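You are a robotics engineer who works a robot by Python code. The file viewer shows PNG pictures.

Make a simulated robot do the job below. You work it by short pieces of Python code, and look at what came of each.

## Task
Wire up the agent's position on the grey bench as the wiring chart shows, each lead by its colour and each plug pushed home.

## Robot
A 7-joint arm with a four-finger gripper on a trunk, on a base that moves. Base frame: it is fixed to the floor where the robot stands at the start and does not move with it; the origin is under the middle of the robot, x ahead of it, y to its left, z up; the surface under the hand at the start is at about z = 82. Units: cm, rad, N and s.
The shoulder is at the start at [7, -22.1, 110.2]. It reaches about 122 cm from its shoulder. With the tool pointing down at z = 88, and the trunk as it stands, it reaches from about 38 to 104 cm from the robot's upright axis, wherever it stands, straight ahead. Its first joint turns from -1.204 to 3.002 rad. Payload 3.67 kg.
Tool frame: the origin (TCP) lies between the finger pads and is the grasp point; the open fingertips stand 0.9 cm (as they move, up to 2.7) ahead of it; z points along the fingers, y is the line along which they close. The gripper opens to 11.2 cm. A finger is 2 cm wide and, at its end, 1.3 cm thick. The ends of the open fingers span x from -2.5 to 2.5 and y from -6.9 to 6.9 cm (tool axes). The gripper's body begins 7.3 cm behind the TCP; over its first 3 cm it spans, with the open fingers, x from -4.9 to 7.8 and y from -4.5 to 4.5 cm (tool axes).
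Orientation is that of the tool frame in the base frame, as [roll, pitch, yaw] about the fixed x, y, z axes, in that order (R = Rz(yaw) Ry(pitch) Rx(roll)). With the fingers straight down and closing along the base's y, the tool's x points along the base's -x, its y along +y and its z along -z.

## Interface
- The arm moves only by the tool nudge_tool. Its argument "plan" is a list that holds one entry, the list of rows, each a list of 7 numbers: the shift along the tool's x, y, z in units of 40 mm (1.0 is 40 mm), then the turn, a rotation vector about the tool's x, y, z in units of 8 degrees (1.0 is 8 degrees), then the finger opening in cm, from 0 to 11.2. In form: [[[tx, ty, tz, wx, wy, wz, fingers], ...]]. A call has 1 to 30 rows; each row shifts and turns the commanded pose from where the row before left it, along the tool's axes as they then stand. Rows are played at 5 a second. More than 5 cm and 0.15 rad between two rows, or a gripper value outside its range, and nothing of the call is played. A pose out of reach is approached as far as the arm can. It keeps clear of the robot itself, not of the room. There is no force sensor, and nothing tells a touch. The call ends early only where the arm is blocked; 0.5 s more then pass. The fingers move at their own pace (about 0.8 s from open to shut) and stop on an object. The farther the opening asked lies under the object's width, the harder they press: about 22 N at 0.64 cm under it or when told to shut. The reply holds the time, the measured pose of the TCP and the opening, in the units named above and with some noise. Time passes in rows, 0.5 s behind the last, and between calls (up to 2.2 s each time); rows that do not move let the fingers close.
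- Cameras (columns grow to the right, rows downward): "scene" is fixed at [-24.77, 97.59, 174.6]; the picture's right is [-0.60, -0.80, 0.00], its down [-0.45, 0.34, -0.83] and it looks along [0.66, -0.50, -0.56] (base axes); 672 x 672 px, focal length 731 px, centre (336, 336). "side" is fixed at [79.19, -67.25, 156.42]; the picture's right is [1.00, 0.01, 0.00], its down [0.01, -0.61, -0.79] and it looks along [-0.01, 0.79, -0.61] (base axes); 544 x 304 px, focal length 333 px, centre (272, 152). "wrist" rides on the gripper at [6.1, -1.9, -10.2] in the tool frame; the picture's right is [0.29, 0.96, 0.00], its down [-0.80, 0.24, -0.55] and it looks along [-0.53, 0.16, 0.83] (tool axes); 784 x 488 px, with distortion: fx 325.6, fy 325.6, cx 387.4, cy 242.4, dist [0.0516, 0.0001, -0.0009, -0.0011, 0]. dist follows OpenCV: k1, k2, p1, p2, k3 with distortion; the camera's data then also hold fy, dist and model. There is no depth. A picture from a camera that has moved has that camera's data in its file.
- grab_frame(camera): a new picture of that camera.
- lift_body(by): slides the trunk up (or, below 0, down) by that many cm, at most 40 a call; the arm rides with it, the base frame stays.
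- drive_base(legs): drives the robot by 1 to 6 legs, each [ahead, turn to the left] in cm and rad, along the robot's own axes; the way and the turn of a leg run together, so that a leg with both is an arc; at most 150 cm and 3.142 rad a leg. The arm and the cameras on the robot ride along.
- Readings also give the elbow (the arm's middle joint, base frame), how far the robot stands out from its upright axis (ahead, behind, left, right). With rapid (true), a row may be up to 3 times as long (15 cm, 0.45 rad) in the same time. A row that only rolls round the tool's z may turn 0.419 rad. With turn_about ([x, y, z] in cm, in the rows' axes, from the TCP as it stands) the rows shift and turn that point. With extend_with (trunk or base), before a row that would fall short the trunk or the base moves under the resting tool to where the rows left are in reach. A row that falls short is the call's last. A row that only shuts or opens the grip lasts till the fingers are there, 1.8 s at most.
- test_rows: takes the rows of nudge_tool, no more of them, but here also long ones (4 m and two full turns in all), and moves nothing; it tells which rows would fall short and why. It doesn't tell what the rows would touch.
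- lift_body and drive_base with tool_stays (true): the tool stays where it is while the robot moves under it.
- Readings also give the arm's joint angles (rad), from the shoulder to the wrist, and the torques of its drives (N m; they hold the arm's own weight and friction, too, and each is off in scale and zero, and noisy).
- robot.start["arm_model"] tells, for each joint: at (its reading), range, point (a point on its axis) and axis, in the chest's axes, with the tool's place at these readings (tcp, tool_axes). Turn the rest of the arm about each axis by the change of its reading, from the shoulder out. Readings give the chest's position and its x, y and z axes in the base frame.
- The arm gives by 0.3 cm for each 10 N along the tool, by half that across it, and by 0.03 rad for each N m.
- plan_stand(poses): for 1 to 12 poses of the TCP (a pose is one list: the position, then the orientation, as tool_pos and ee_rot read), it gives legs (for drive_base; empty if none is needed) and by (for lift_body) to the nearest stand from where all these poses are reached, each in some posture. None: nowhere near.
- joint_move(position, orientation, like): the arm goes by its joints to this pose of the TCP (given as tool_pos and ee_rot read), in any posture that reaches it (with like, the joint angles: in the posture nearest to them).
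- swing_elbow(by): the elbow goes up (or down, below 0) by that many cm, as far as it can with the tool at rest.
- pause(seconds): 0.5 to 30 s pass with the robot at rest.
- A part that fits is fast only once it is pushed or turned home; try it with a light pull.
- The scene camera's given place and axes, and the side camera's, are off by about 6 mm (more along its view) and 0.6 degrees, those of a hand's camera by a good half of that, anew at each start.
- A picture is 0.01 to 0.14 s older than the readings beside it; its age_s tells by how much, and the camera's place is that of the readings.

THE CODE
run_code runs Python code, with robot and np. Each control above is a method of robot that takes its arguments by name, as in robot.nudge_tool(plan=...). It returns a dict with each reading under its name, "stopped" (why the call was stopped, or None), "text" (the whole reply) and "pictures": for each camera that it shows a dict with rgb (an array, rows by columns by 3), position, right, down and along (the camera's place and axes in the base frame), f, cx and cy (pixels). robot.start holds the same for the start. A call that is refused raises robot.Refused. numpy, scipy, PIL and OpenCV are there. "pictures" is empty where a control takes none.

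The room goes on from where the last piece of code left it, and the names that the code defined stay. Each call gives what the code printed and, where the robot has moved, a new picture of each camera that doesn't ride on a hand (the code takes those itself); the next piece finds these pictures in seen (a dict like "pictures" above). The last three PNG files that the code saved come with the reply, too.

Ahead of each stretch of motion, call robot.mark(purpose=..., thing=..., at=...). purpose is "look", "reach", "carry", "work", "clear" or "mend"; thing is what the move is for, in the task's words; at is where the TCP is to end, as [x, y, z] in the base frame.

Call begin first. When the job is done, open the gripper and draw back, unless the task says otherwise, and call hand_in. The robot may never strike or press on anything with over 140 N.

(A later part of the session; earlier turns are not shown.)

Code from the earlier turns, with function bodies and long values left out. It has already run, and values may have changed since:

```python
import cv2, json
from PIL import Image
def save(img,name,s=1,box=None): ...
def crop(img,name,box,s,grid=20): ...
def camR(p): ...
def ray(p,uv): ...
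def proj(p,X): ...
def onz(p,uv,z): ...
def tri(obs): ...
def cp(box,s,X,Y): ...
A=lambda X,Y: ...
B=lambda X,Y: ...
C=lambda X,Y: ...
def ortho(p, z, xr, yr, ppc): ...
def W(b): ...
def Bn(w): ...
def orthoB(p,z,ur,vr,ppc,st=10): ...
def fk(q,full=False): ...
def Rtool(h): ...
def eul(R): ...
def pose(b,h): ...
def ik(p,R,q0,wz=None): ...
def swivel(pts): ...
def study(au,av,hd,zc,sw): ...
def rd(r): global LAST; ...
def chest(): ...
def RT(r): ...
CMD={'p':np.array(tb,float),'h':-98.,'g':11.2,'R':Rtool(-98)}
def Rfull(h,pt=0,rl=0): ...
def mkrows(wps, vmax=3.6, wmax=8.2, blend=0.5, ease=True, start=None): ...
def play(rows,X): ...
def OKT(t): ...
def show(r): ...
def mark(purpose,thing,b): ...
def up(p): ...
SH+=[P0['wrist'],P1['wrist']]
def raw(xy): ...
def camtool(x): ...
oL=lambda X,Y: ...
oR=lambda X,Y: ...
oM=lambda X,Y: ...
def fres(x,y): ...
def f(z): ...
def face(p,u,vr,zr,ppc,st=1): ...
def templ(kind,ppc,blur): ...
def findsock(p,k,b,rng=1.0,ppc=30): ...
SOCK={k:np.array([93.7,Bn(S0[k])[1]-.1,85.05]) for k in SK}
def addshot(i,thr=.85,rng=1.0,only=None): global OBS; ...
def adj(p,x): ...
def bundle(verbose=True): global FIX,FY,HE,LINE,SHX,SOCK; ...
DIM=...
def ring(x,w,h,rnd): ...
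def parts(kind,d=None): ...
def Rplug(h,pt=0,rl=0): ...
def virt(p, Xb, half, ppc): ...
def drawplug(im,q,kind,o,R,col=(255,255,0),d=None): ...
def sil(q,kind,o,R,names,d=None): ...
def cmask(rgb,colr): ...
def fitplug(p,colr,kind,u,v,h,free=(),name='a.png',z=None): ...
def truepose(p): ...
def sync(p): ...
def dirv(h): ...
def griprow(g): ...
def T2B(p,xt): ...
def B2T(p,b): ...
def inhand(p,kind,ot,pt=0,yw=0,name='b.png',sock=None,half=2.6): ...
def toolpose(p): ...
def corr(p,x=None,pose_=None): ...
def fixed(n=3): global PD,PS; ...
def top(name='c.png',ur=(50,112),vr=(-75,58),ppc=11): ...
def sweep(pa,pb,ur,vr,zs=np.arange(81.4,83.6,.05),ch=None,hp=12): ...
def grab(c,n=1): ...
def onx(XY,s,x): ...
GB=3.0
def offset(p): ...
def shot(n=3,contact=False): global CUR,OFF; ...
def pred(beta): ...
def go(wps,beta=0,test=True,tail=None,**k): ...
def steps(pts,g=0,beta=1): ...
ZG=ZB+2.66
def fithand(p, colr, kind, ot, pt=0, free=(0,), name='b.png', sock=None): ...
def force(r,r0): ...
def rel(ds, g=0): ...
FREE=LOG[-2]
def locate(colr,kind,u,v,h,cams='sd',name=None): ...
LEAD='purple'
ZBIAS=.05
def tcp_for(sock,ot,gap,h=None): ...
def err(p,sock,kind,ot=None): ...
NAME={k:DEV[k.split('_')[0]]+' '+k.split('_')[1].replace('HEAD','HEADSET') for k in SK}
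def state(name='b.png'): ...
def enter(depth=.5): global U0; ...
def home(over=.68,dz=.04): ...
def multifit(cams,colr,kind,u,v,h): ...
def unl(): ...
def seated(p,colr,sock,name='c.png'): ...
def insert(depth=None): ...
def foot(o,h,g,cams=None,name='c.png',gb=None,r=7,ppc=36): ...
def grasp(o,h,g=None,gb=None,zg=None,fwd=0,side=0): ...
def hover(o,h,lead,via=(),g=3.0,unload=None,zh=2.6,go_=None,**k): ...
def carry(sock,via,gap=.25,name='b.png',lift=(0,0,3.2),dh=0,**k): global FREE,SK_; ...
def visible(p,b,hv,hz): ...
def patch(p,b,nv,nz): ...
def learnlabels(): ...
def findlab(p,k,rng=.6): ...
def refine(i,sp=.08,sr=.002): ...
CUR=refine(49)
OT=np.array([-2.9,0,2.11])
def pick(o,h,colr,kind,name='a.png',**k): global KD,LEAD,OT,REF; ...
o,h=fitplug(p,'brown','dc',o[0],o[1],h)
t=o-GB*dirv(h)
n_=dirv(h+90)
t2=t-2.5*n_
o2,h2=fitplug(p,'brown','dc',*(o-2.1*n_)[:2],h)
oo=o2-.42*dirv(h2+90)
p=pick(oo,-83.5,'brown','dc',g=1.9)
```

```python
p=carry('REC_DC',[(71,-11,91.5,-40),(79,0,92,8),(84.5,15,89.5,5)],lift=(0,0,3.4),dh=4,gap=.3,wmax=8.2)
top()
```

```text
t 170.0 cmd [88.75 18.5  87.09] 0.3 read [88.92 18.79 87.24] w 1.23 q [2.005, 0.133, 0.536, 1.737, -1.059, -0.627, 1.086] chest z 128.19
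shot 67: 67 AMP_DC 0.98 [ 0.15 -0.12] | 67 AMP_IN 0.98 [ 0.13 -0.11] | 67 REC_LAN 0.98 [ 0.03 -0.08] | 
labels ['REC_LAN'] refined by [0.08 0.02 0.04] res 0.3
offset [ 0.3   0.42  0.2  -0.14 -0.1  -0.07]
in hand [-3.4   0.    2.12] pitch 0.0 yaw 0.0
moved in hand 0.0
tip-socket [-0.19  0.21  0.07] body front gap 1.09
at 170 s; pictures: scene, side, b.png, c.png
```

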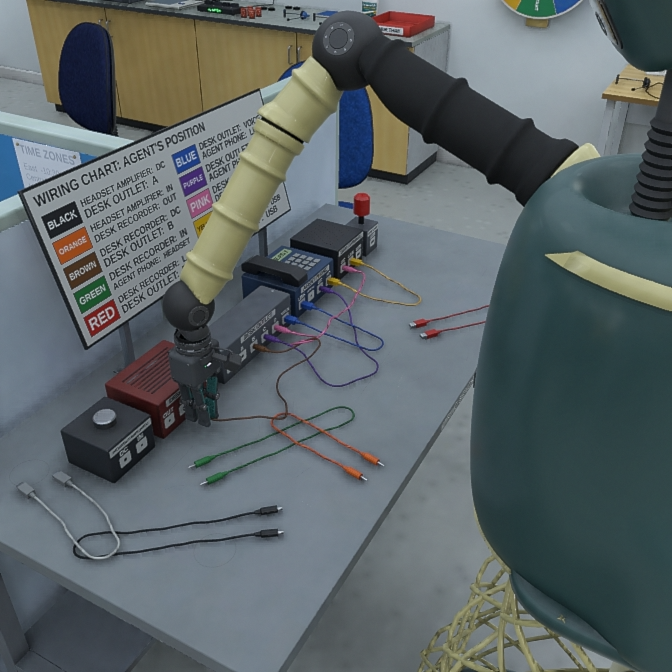

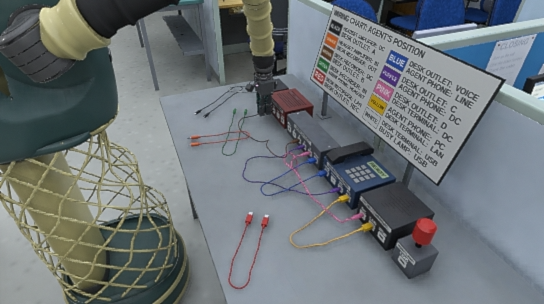

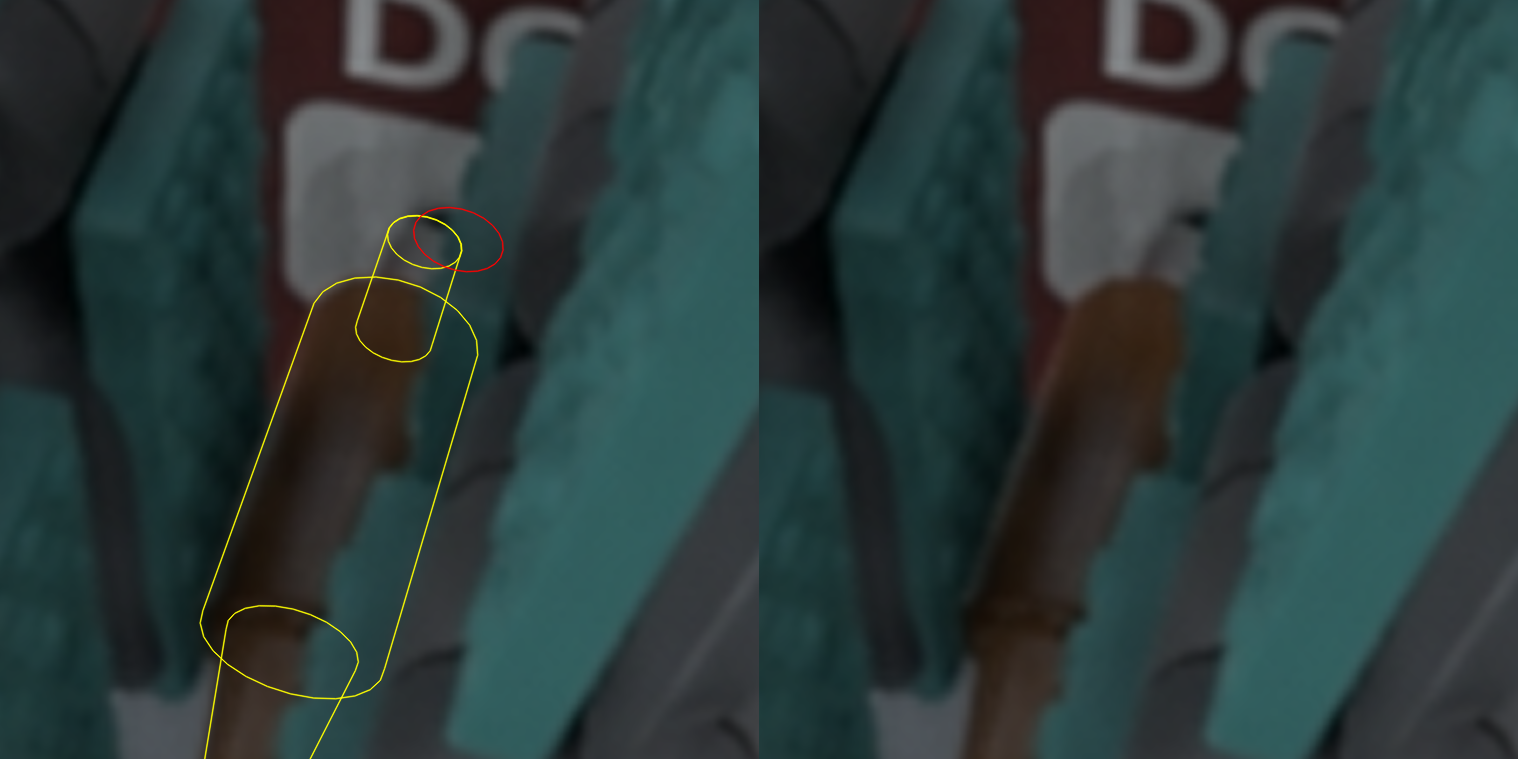

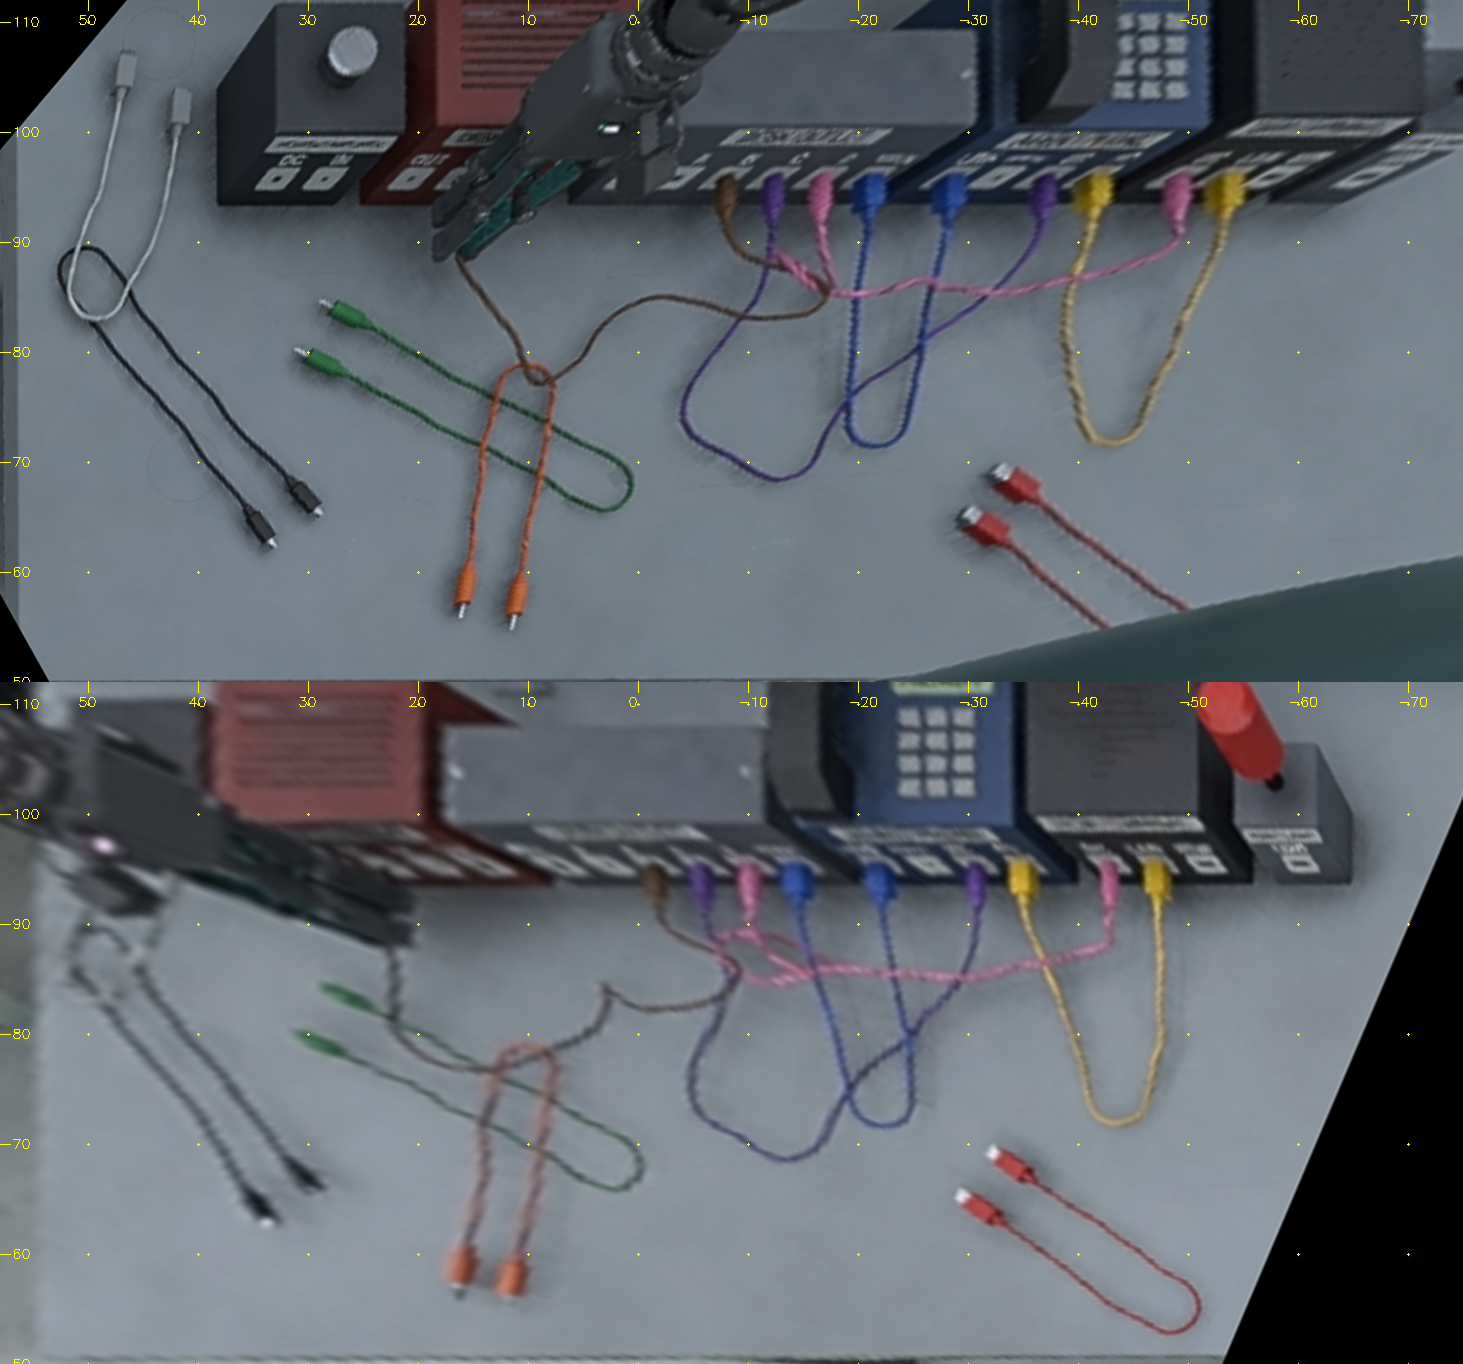

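```python
S0={k:v.copy() for k,v in SOCK.items()}
bundle(False);HS=np.degrees(np.arctan(-LINE[1]));print(HS,{k:(SOCK[k]-S0[k]).round(2) for k in ['AMP_DC','AMP_IN','REC_OUT','REC_DC','REC_IN','PH_HEAD','L_USB']})
learnlabels()
CUR=refine(len(SH)-1,.06);err(CUR,SK_,KD)
inhand(CUR,KD,OT,0,0,name='c.png',sock=SK_)
Image.fromarray(cv2.resize(CUR['rgb'],None,fx=1.8,fy=1.8,interpolation=cv2.INTER_CUBIC)[::-1,::-1]).save('b.png')
```

```text
0.13249405479605897 {'AMP_DC': array([-0.01,  0.01, -0.01]), 'AMP_IN': array([-0.01,  0.01, -0.01]), 'REC_OUT': array([-0.01,  0.01, -0.01]), 'REC_DC': array([-0.01,  0.01, -0.01]), 'REC_IN': array([-0.01,  0.  , -0.01]), 'PH_HEAD': array([-0.  ,  0.01, -0.01]), 'L_USB': array([-0.  ,  0.01, -0.01])}
{'REC_IN': (8.3, 38), 'REC_LAN': (17.0, 67), 'OUT_REC': (10.6, 15), 'OUT_C': (20.6, 14), 'OUT_D': (17.0, 38), 'OUT_VOICE': (17.0, 16), 'PH_LINE': (10.4, 34), 'PH_HEAD': (9.4, 61), 'PH_DC': (23.2, 20), 'PH_PC': (15.9, 4), 'T_DC': (17.0, 34), 'L_USB': (2.8, 0), 'AMP_DC': (9.4, 67), 'OUT_A': (10.3, 44), 'T_USB': (17.2, 61)}
labels ['AMP_DC', 'REC_LAN'] refined by [0.07 0.02 0.04] res 0.3
tip-socket [-0.2   0.21  0.08] body front gap 1.1
at 170 s; pictures: c.png, b.png
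```

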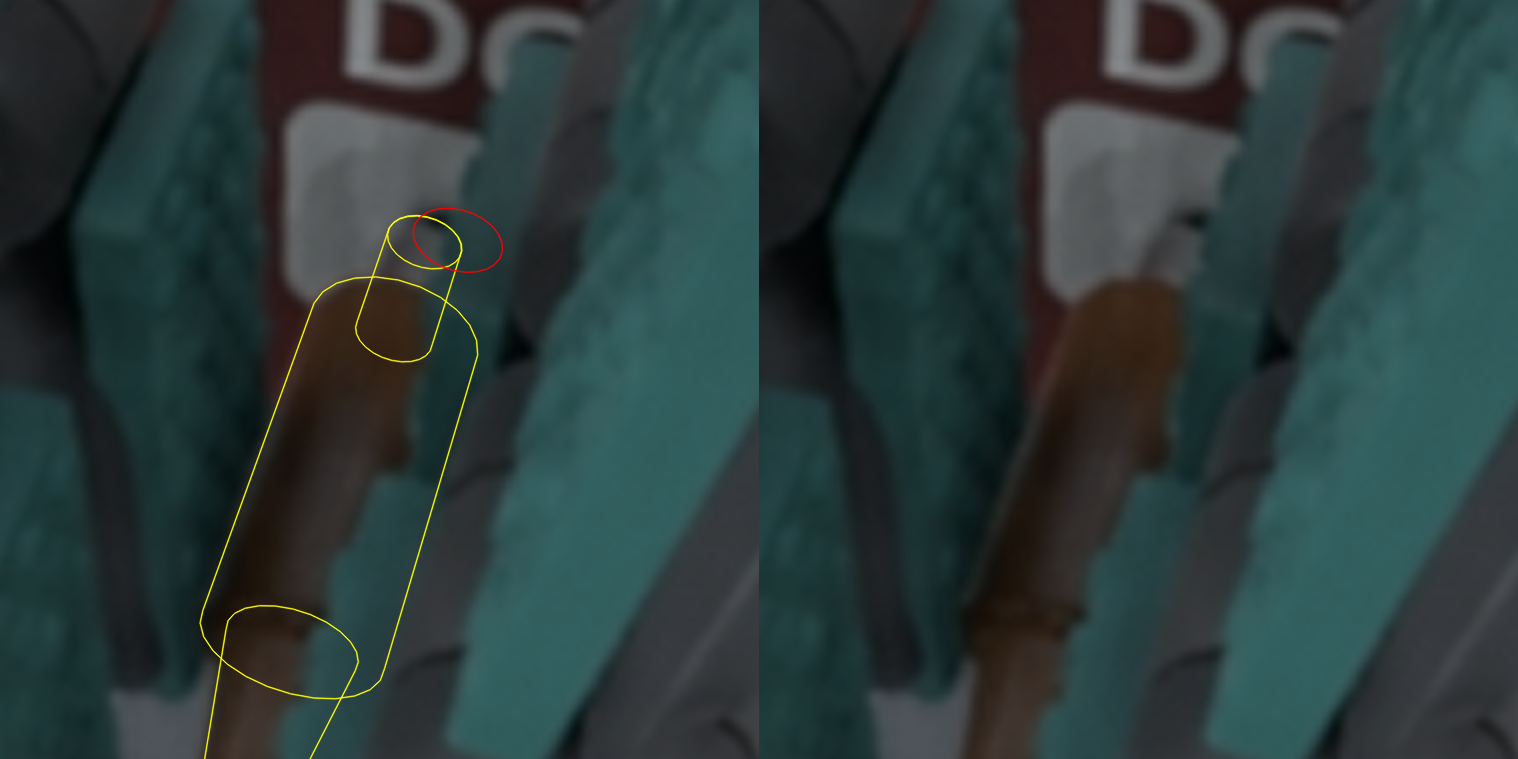

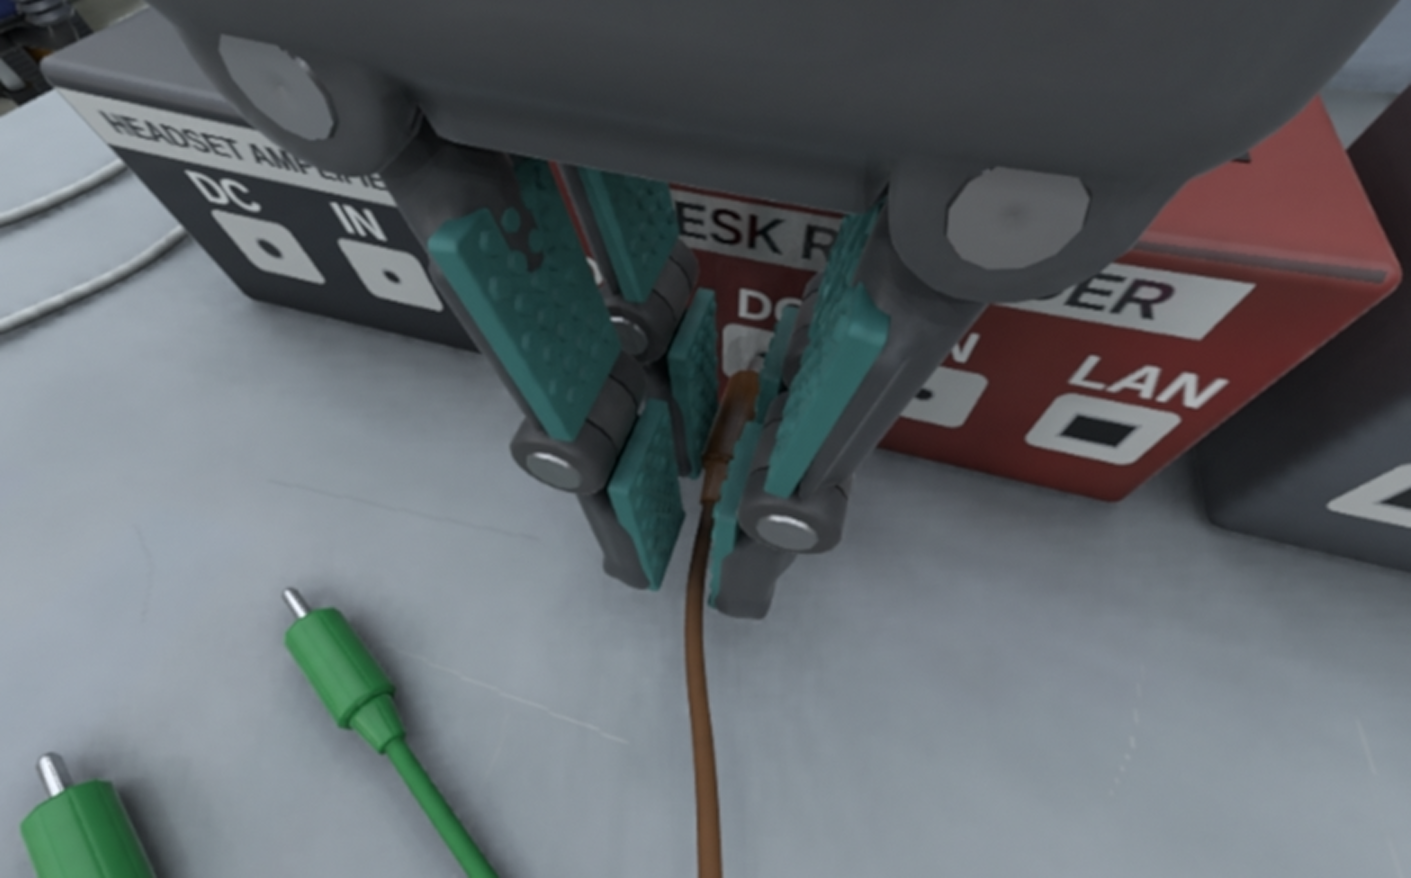

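```python
print(ZBIAS);ZBIAS+=.04
insert()
```

```text
0.05
tip-socket [-0.2   0.21  0.04] body front gap 1.1
t 171.1 cmd [89.45 18.29 87.05] 0.3 read [89.53 18.59 87.12] w 1.23 q [1.998, 0.138, 0.539, 1.721, -1.051, -0.634, 1.065] chest z 128.25
shot 68: 68 AMP_DC 0.99 [ 0.08 -0.16] | 68 AMP_IN 0.99 [ 0.07 -0.15] | 68 REC_LAN 0.98 [ 0.05 -0.12] | 
labels ['AMP_DC', 'REC_LAN'] refined by [-0.  -0.   0.1] res 0.5
offset [ 0.07  0.38  0.14  0.06 -0.06 -0.15]
in hand [-3.46  0.    2.12] pitch 0.0 yaw 0.0
   => gap 0.57  side -0.03  up -0.06  slip -0.05  w 1.23 F [11.6 -2.8 -7.4]
t 172.4 cmd [90.53 18.29 87.09] 0.3 read [90.18 18.57 87.28] w 1.23 q [1.984, 0.145, 0.552, 1.695, -1.03, -0.661, 1.031] chest z 128.36
shot 69: 69 AMP_DC 0.99 [ 0.05 -0.09] | 69 AMP_IN 0.99 [ 0.07 -0.09] | 69 REC_LAN 0.98 [ 0.01 -0.12] | 
labels ['AMP_DC', 'REC_LAN'] refined by [-0.    0.03  0.02] res 0.5
offset [-0.4   0.4   0.14 -0.04  0.75  0.04]
in hand [-3.38  0.    2.12] pitch 0.0 yaw 0.0
   => gap 0.07  side -0.02  up -0.07  slip 0.03  w 1.23 F [29.4 -0.5 -9.7]
at 172 s; pictures: scene, side, a.png, b.png
```

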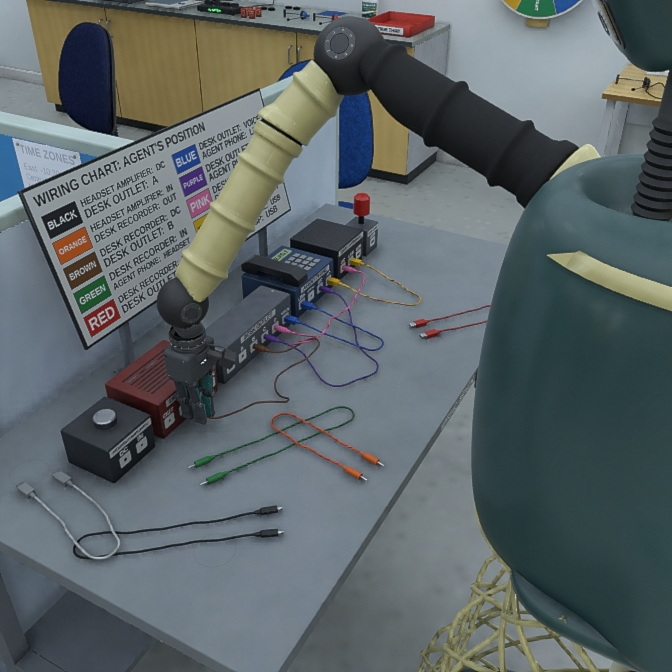

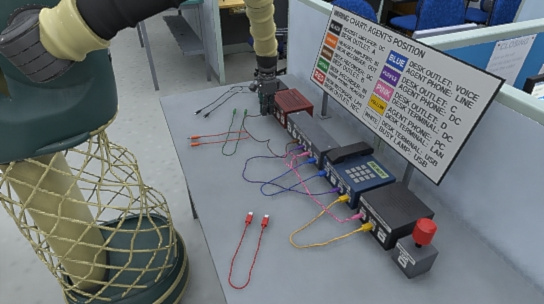

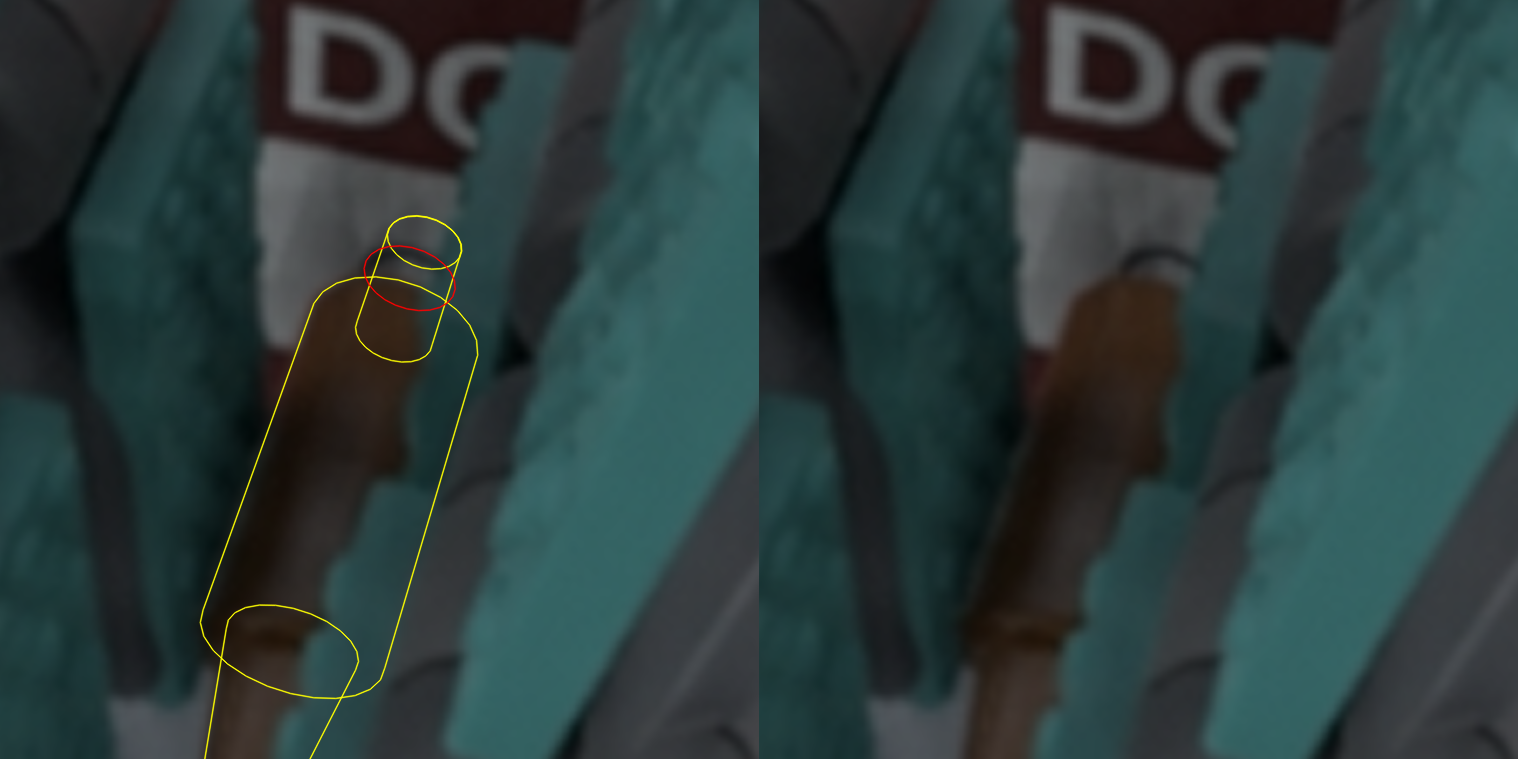

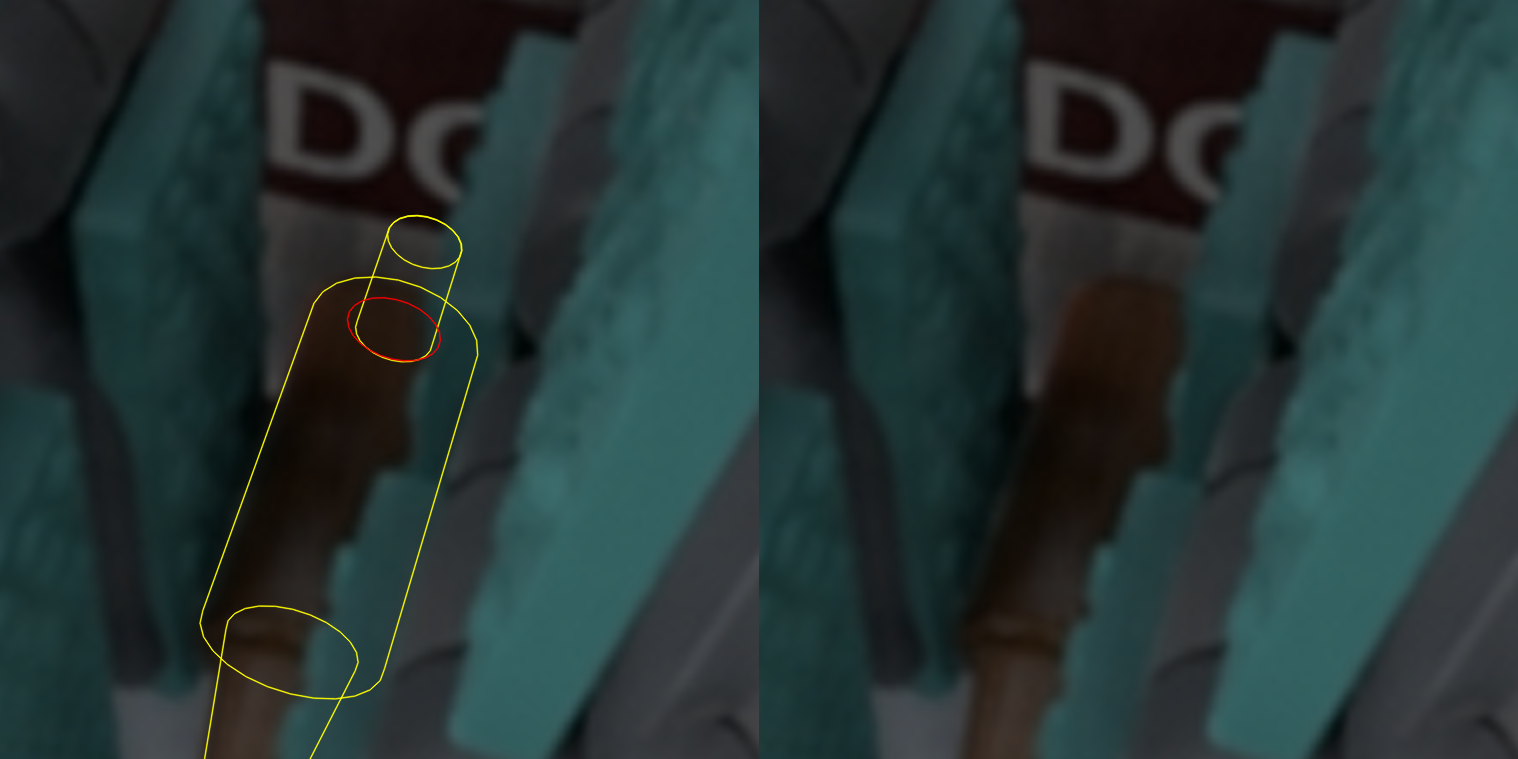

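```python
o,h=locate('green','jack',83.8,27.5,62,cams='s')
p=hover(o,h,'green plug',via=[(86,21.5,91,30,2.6)],unload=unl(),g=2.8,wmax=8.4)
o,h=fitplug(p,'green','jack',o[0],o[1],h,free=('w','L'),name='c.png')
o,h=fitplug(p,'green','jack',o[0],o[1],h)
Image.fromarray(cv2.resize(p['rgb'],None,fx=1.8,fy=1.8,interpolation=cv2.INTER_CUBIC)[::-1,::-1]).save('b.png')
```

```text
green front [83.87 27.87 82.63] h 62.7 fill 0.97 {}
t 173.2 cmd [89.94 18.29 87.09] 0.3 read [90.25 18.46 87.24] w 2.32 q [1.995, 0.138, 0.539, 1.705, -1.042, -0.642, 1.049] chest z 128.34
t 175.7 cmd [82.28 24.97 87.15] 62.8 read [82.53 25.02 87.37] w 2.7 q [1.962, 0.133, 0.681, 1.838, -1.281, -0.705, 0.286] chest z 128.39
shot 70: 70 REC_OUT 0.98 [ 0.06 -0.13] | 
labels [] refined by [0.05 0.02 0.06] res 0.2
offset [ 0.26  0.18  0.3  -0.17  0.    0.01]
green front [83.97 27.77 82.63] h 63.4 fill 0.98 {'w': np.float64(1.15), 'L': np.float64(2.79)}
green front [83.94 27.71 82.63] h 63.4 fill 0.97 {}
at 176 s; pictures: scene, side, c.png, a.png, b.png
```

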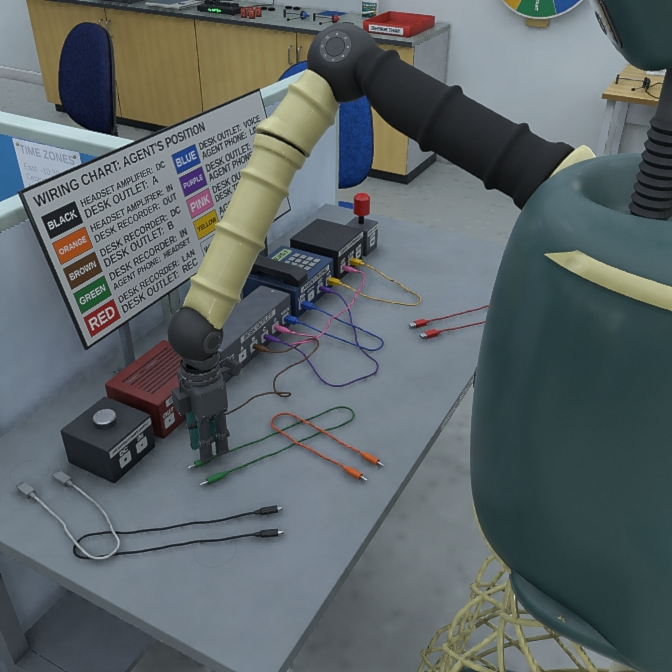

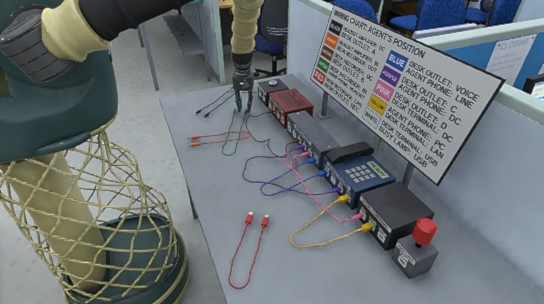

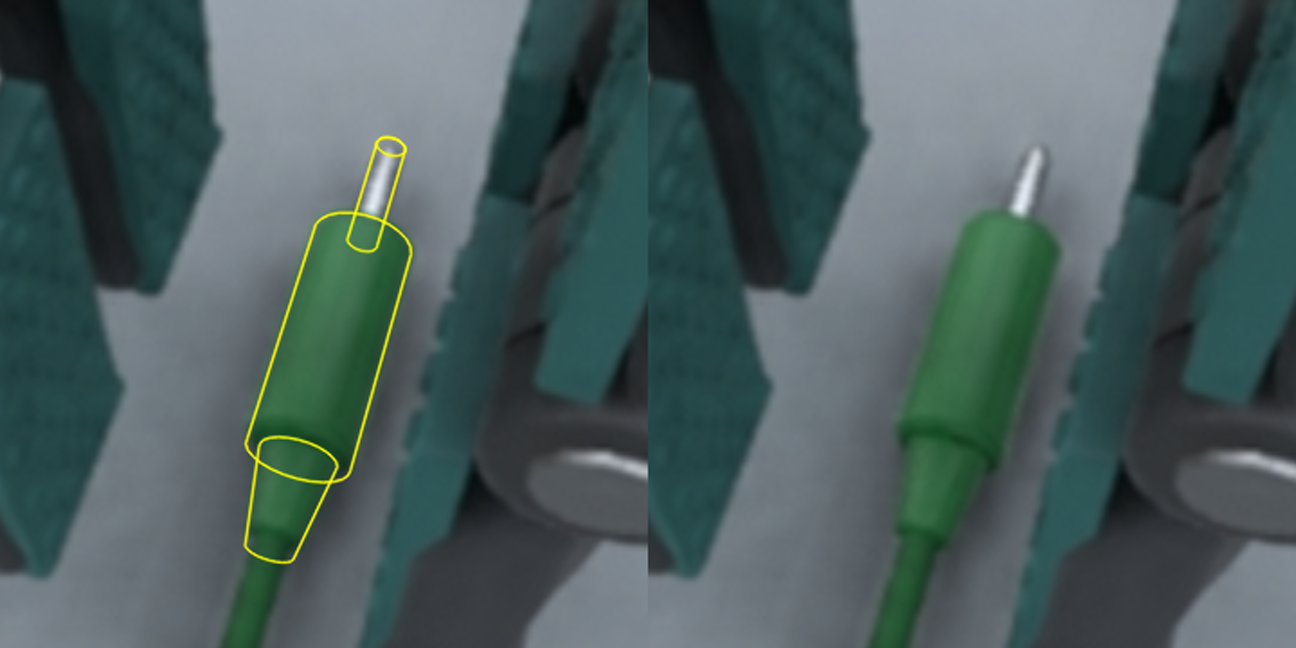

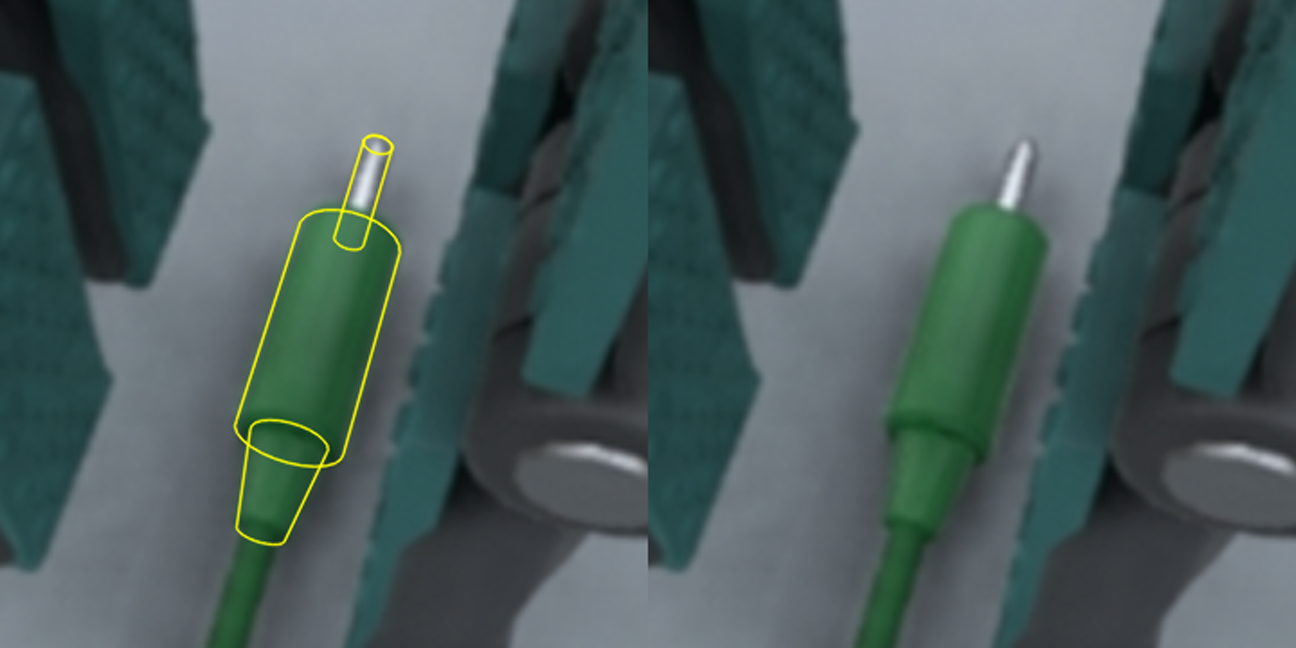

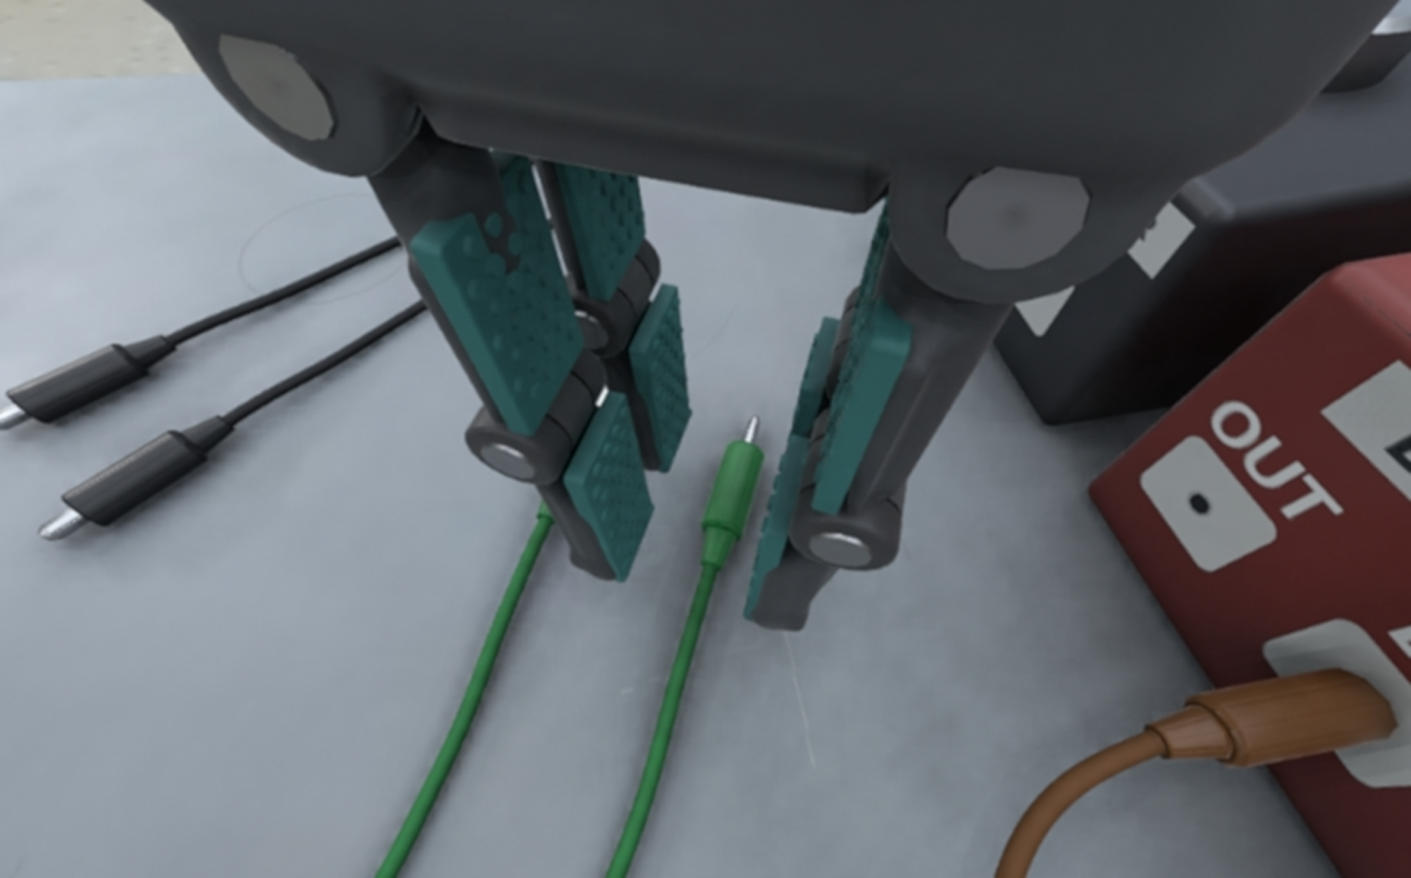

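```python
p=pick(o,h,'green','jack')
print(OT,LAST['gripper_width'])
top(ur=(55,100),vr=(-45,40),ppc=16)
```

```text
t 177.4 cmd [82.35 24.83 84.46] 63.5 read [82.68 24.75 84.55] w 1.25 q [1.923, 0.122, 0.661, 1.815, -1.314, -0.681, 0.286] chest z 128.36
shot 71: 71 REC_OUT 0.99 [-0.02  0.06] | 
labels [] refined by [0.01 0.06 0.04] res 0.2
offset [ 0.46  0.1   0.23 -0.11 -0.03  0.03]
in hand [-2.96  0.    2.09] pitch 0.0 yaw 0.0
[-3.01231567  0.          2.09280673] 1.25
at 177 s; pictures: scene, side, a.png, c.png
```

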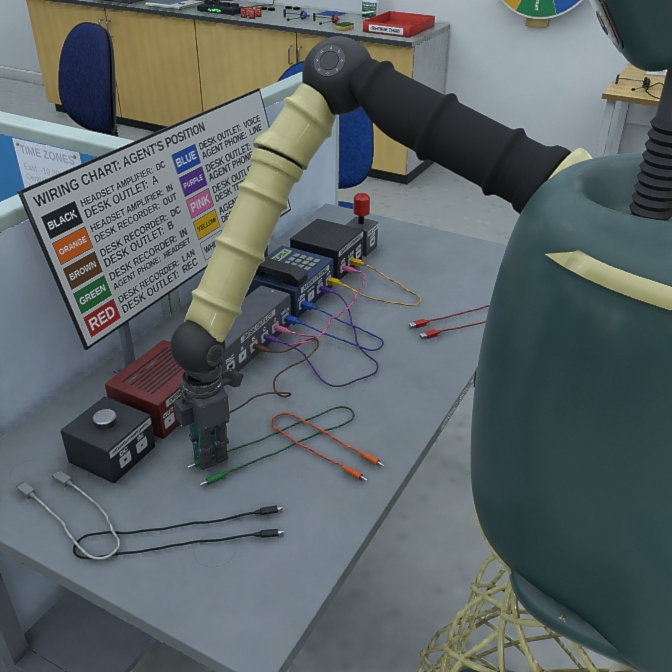

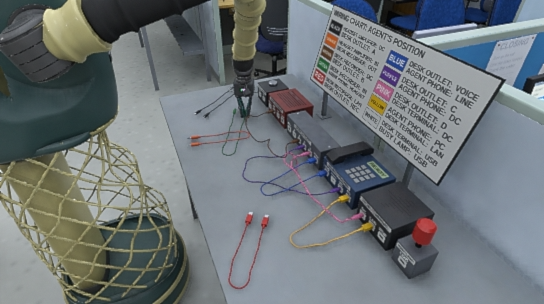

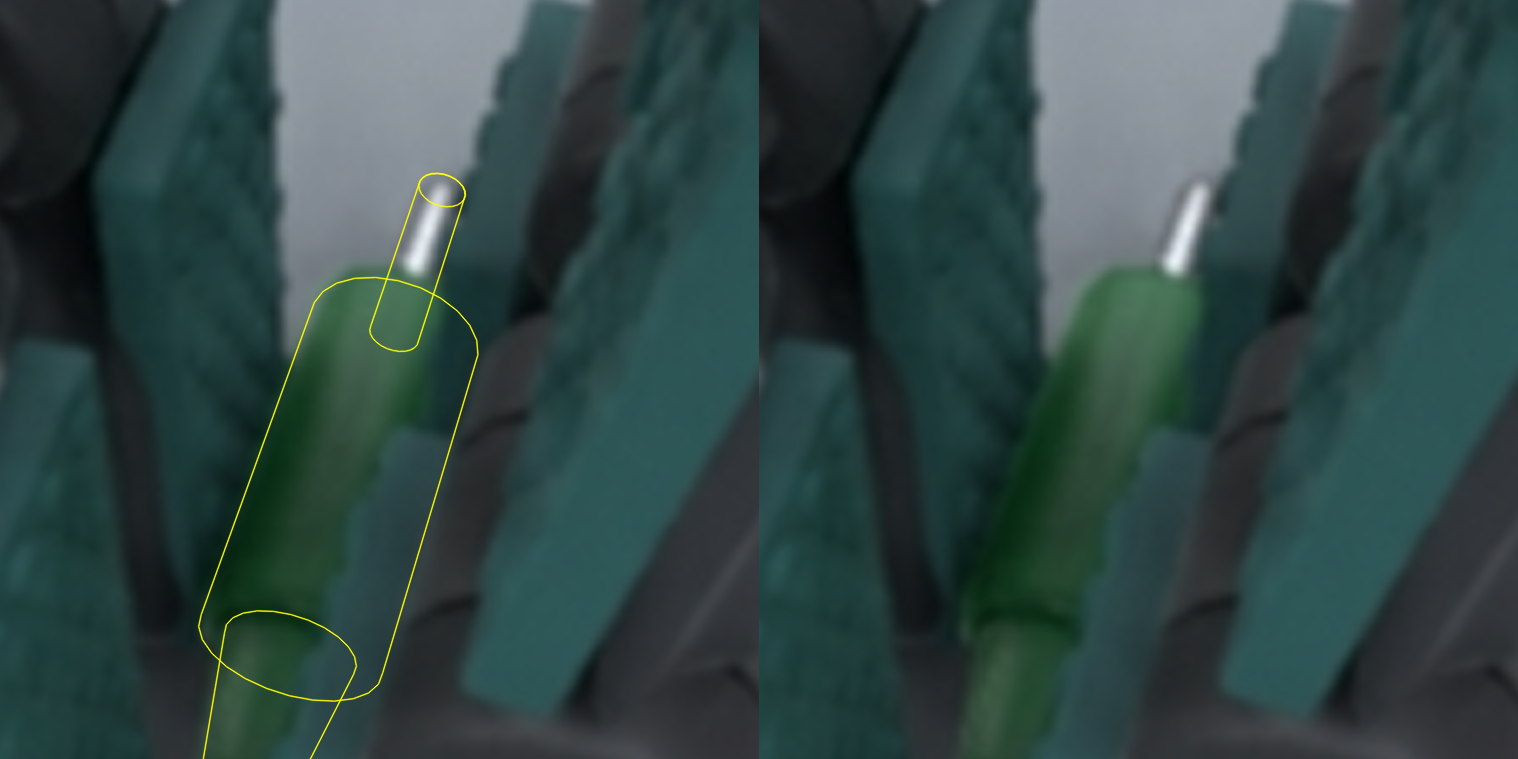

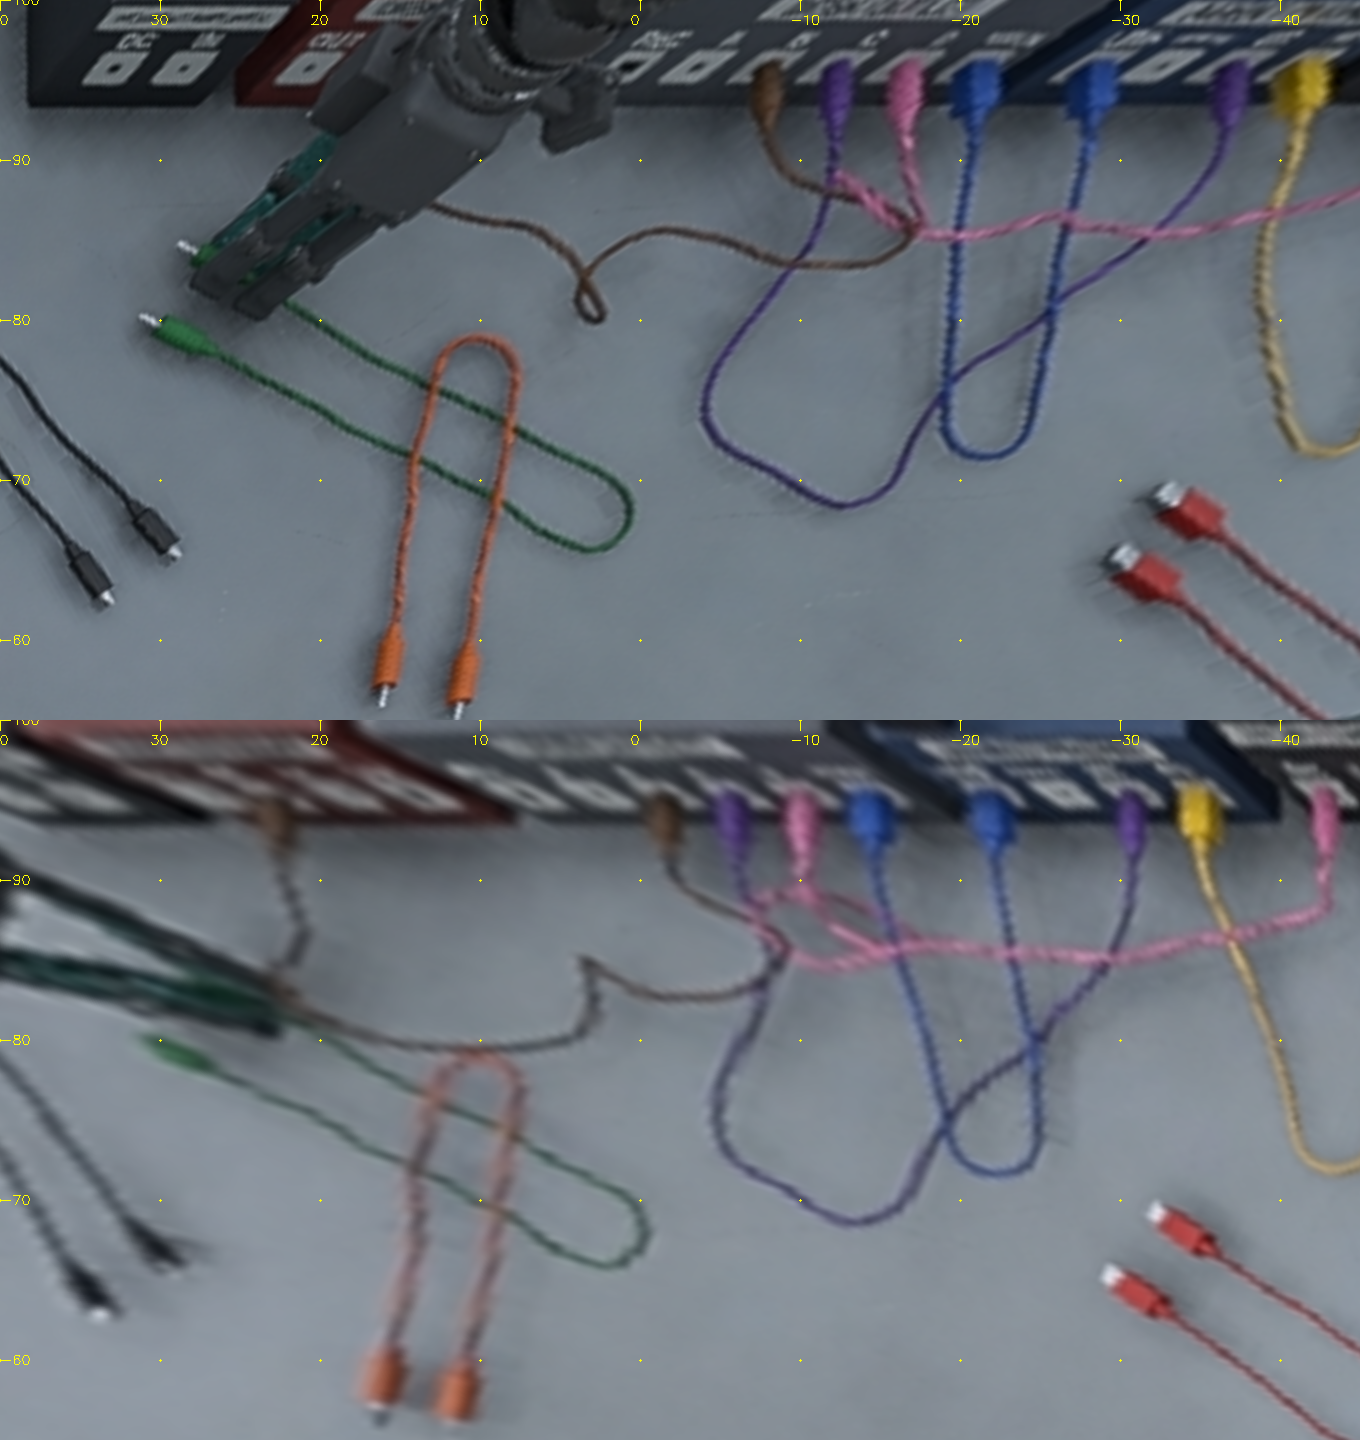

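```python
def carry(sock,via,gap=.25,name='b.png',lift=(0,0,3.2),dh=0,ap=2.2,za=.05,**k):
    global FREE,SK_
    SK_=sock;t=tcp_for(sock,OT,DIM[KD]['nl']+gap);c=CMD['p']+pred(0)[:3]
    mark('carry',LEAD+' plug to '+NAME[sock],tcp_for(sock,OT,0));H=HS+.15
    go([(*(c+lift),CMD['h']+dh,0)]+[tuple(v)+(0,) for v in via]+[(t[0]-ap,t[1],t[2]+za,H,0),(t[0]-min(.7,ap*.5),t[1],t[2],H,0),(*t,H,0)],tail=[0],**k)
    p=shot();FREE=LAST;o2=fithand(p,LEAD,KD,OT,sock=sock,name=name);print('moved in hand',round(o2[0]-OT[0],2));err(p,sock,KD);return p
def big(p,name='a.png',s=1.8): Image.fromarray(cv2.resize(p['rgb'],None,fx=s,fy=s,interpolation=cv2.INTER_CUBIC)[::-1,::-1]).save(name)
p=carry('PH_HEAD',[(87.5,23,91,58),(88.3,10,91.5,52),(88,-4,92,35),(87.3,-20,92,10),(87.5,-28.4,90.6,1)],lift=(1,0,3.2),gap=.3,ap=1.1,za=.15,vmax=3.0)
big(p);top(ur=(52,100),vr=(-45,40),ppc=16)
```

```text
t 182.4 cmd [ 88.72 -29.03  87.1 ] 0.3 read [ 88.91 -28.68  87.21] w 1.25 q [2.107, 0.826, 0.302, 1.651, -1.129, -0.747, 0.38] chest z 128.1
shot 72: 
labels ['OUT_C', 'OUT_D', 'PH_PC'] refined by [ 0.01 -0.05 -0.03] res 0.3
offset [ 0.26  0.34  0.13 -0.09  0.17 -0.08]
in hand [-3.04  0.    2.09] pitch 0.0 yaw 0.0
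moved in hand -0.03
tip-socket [-0.27  0.12 -0.02] body front gap 1.67
at 182 s; pictures: scene, side, b.png, a.png, c.png
```

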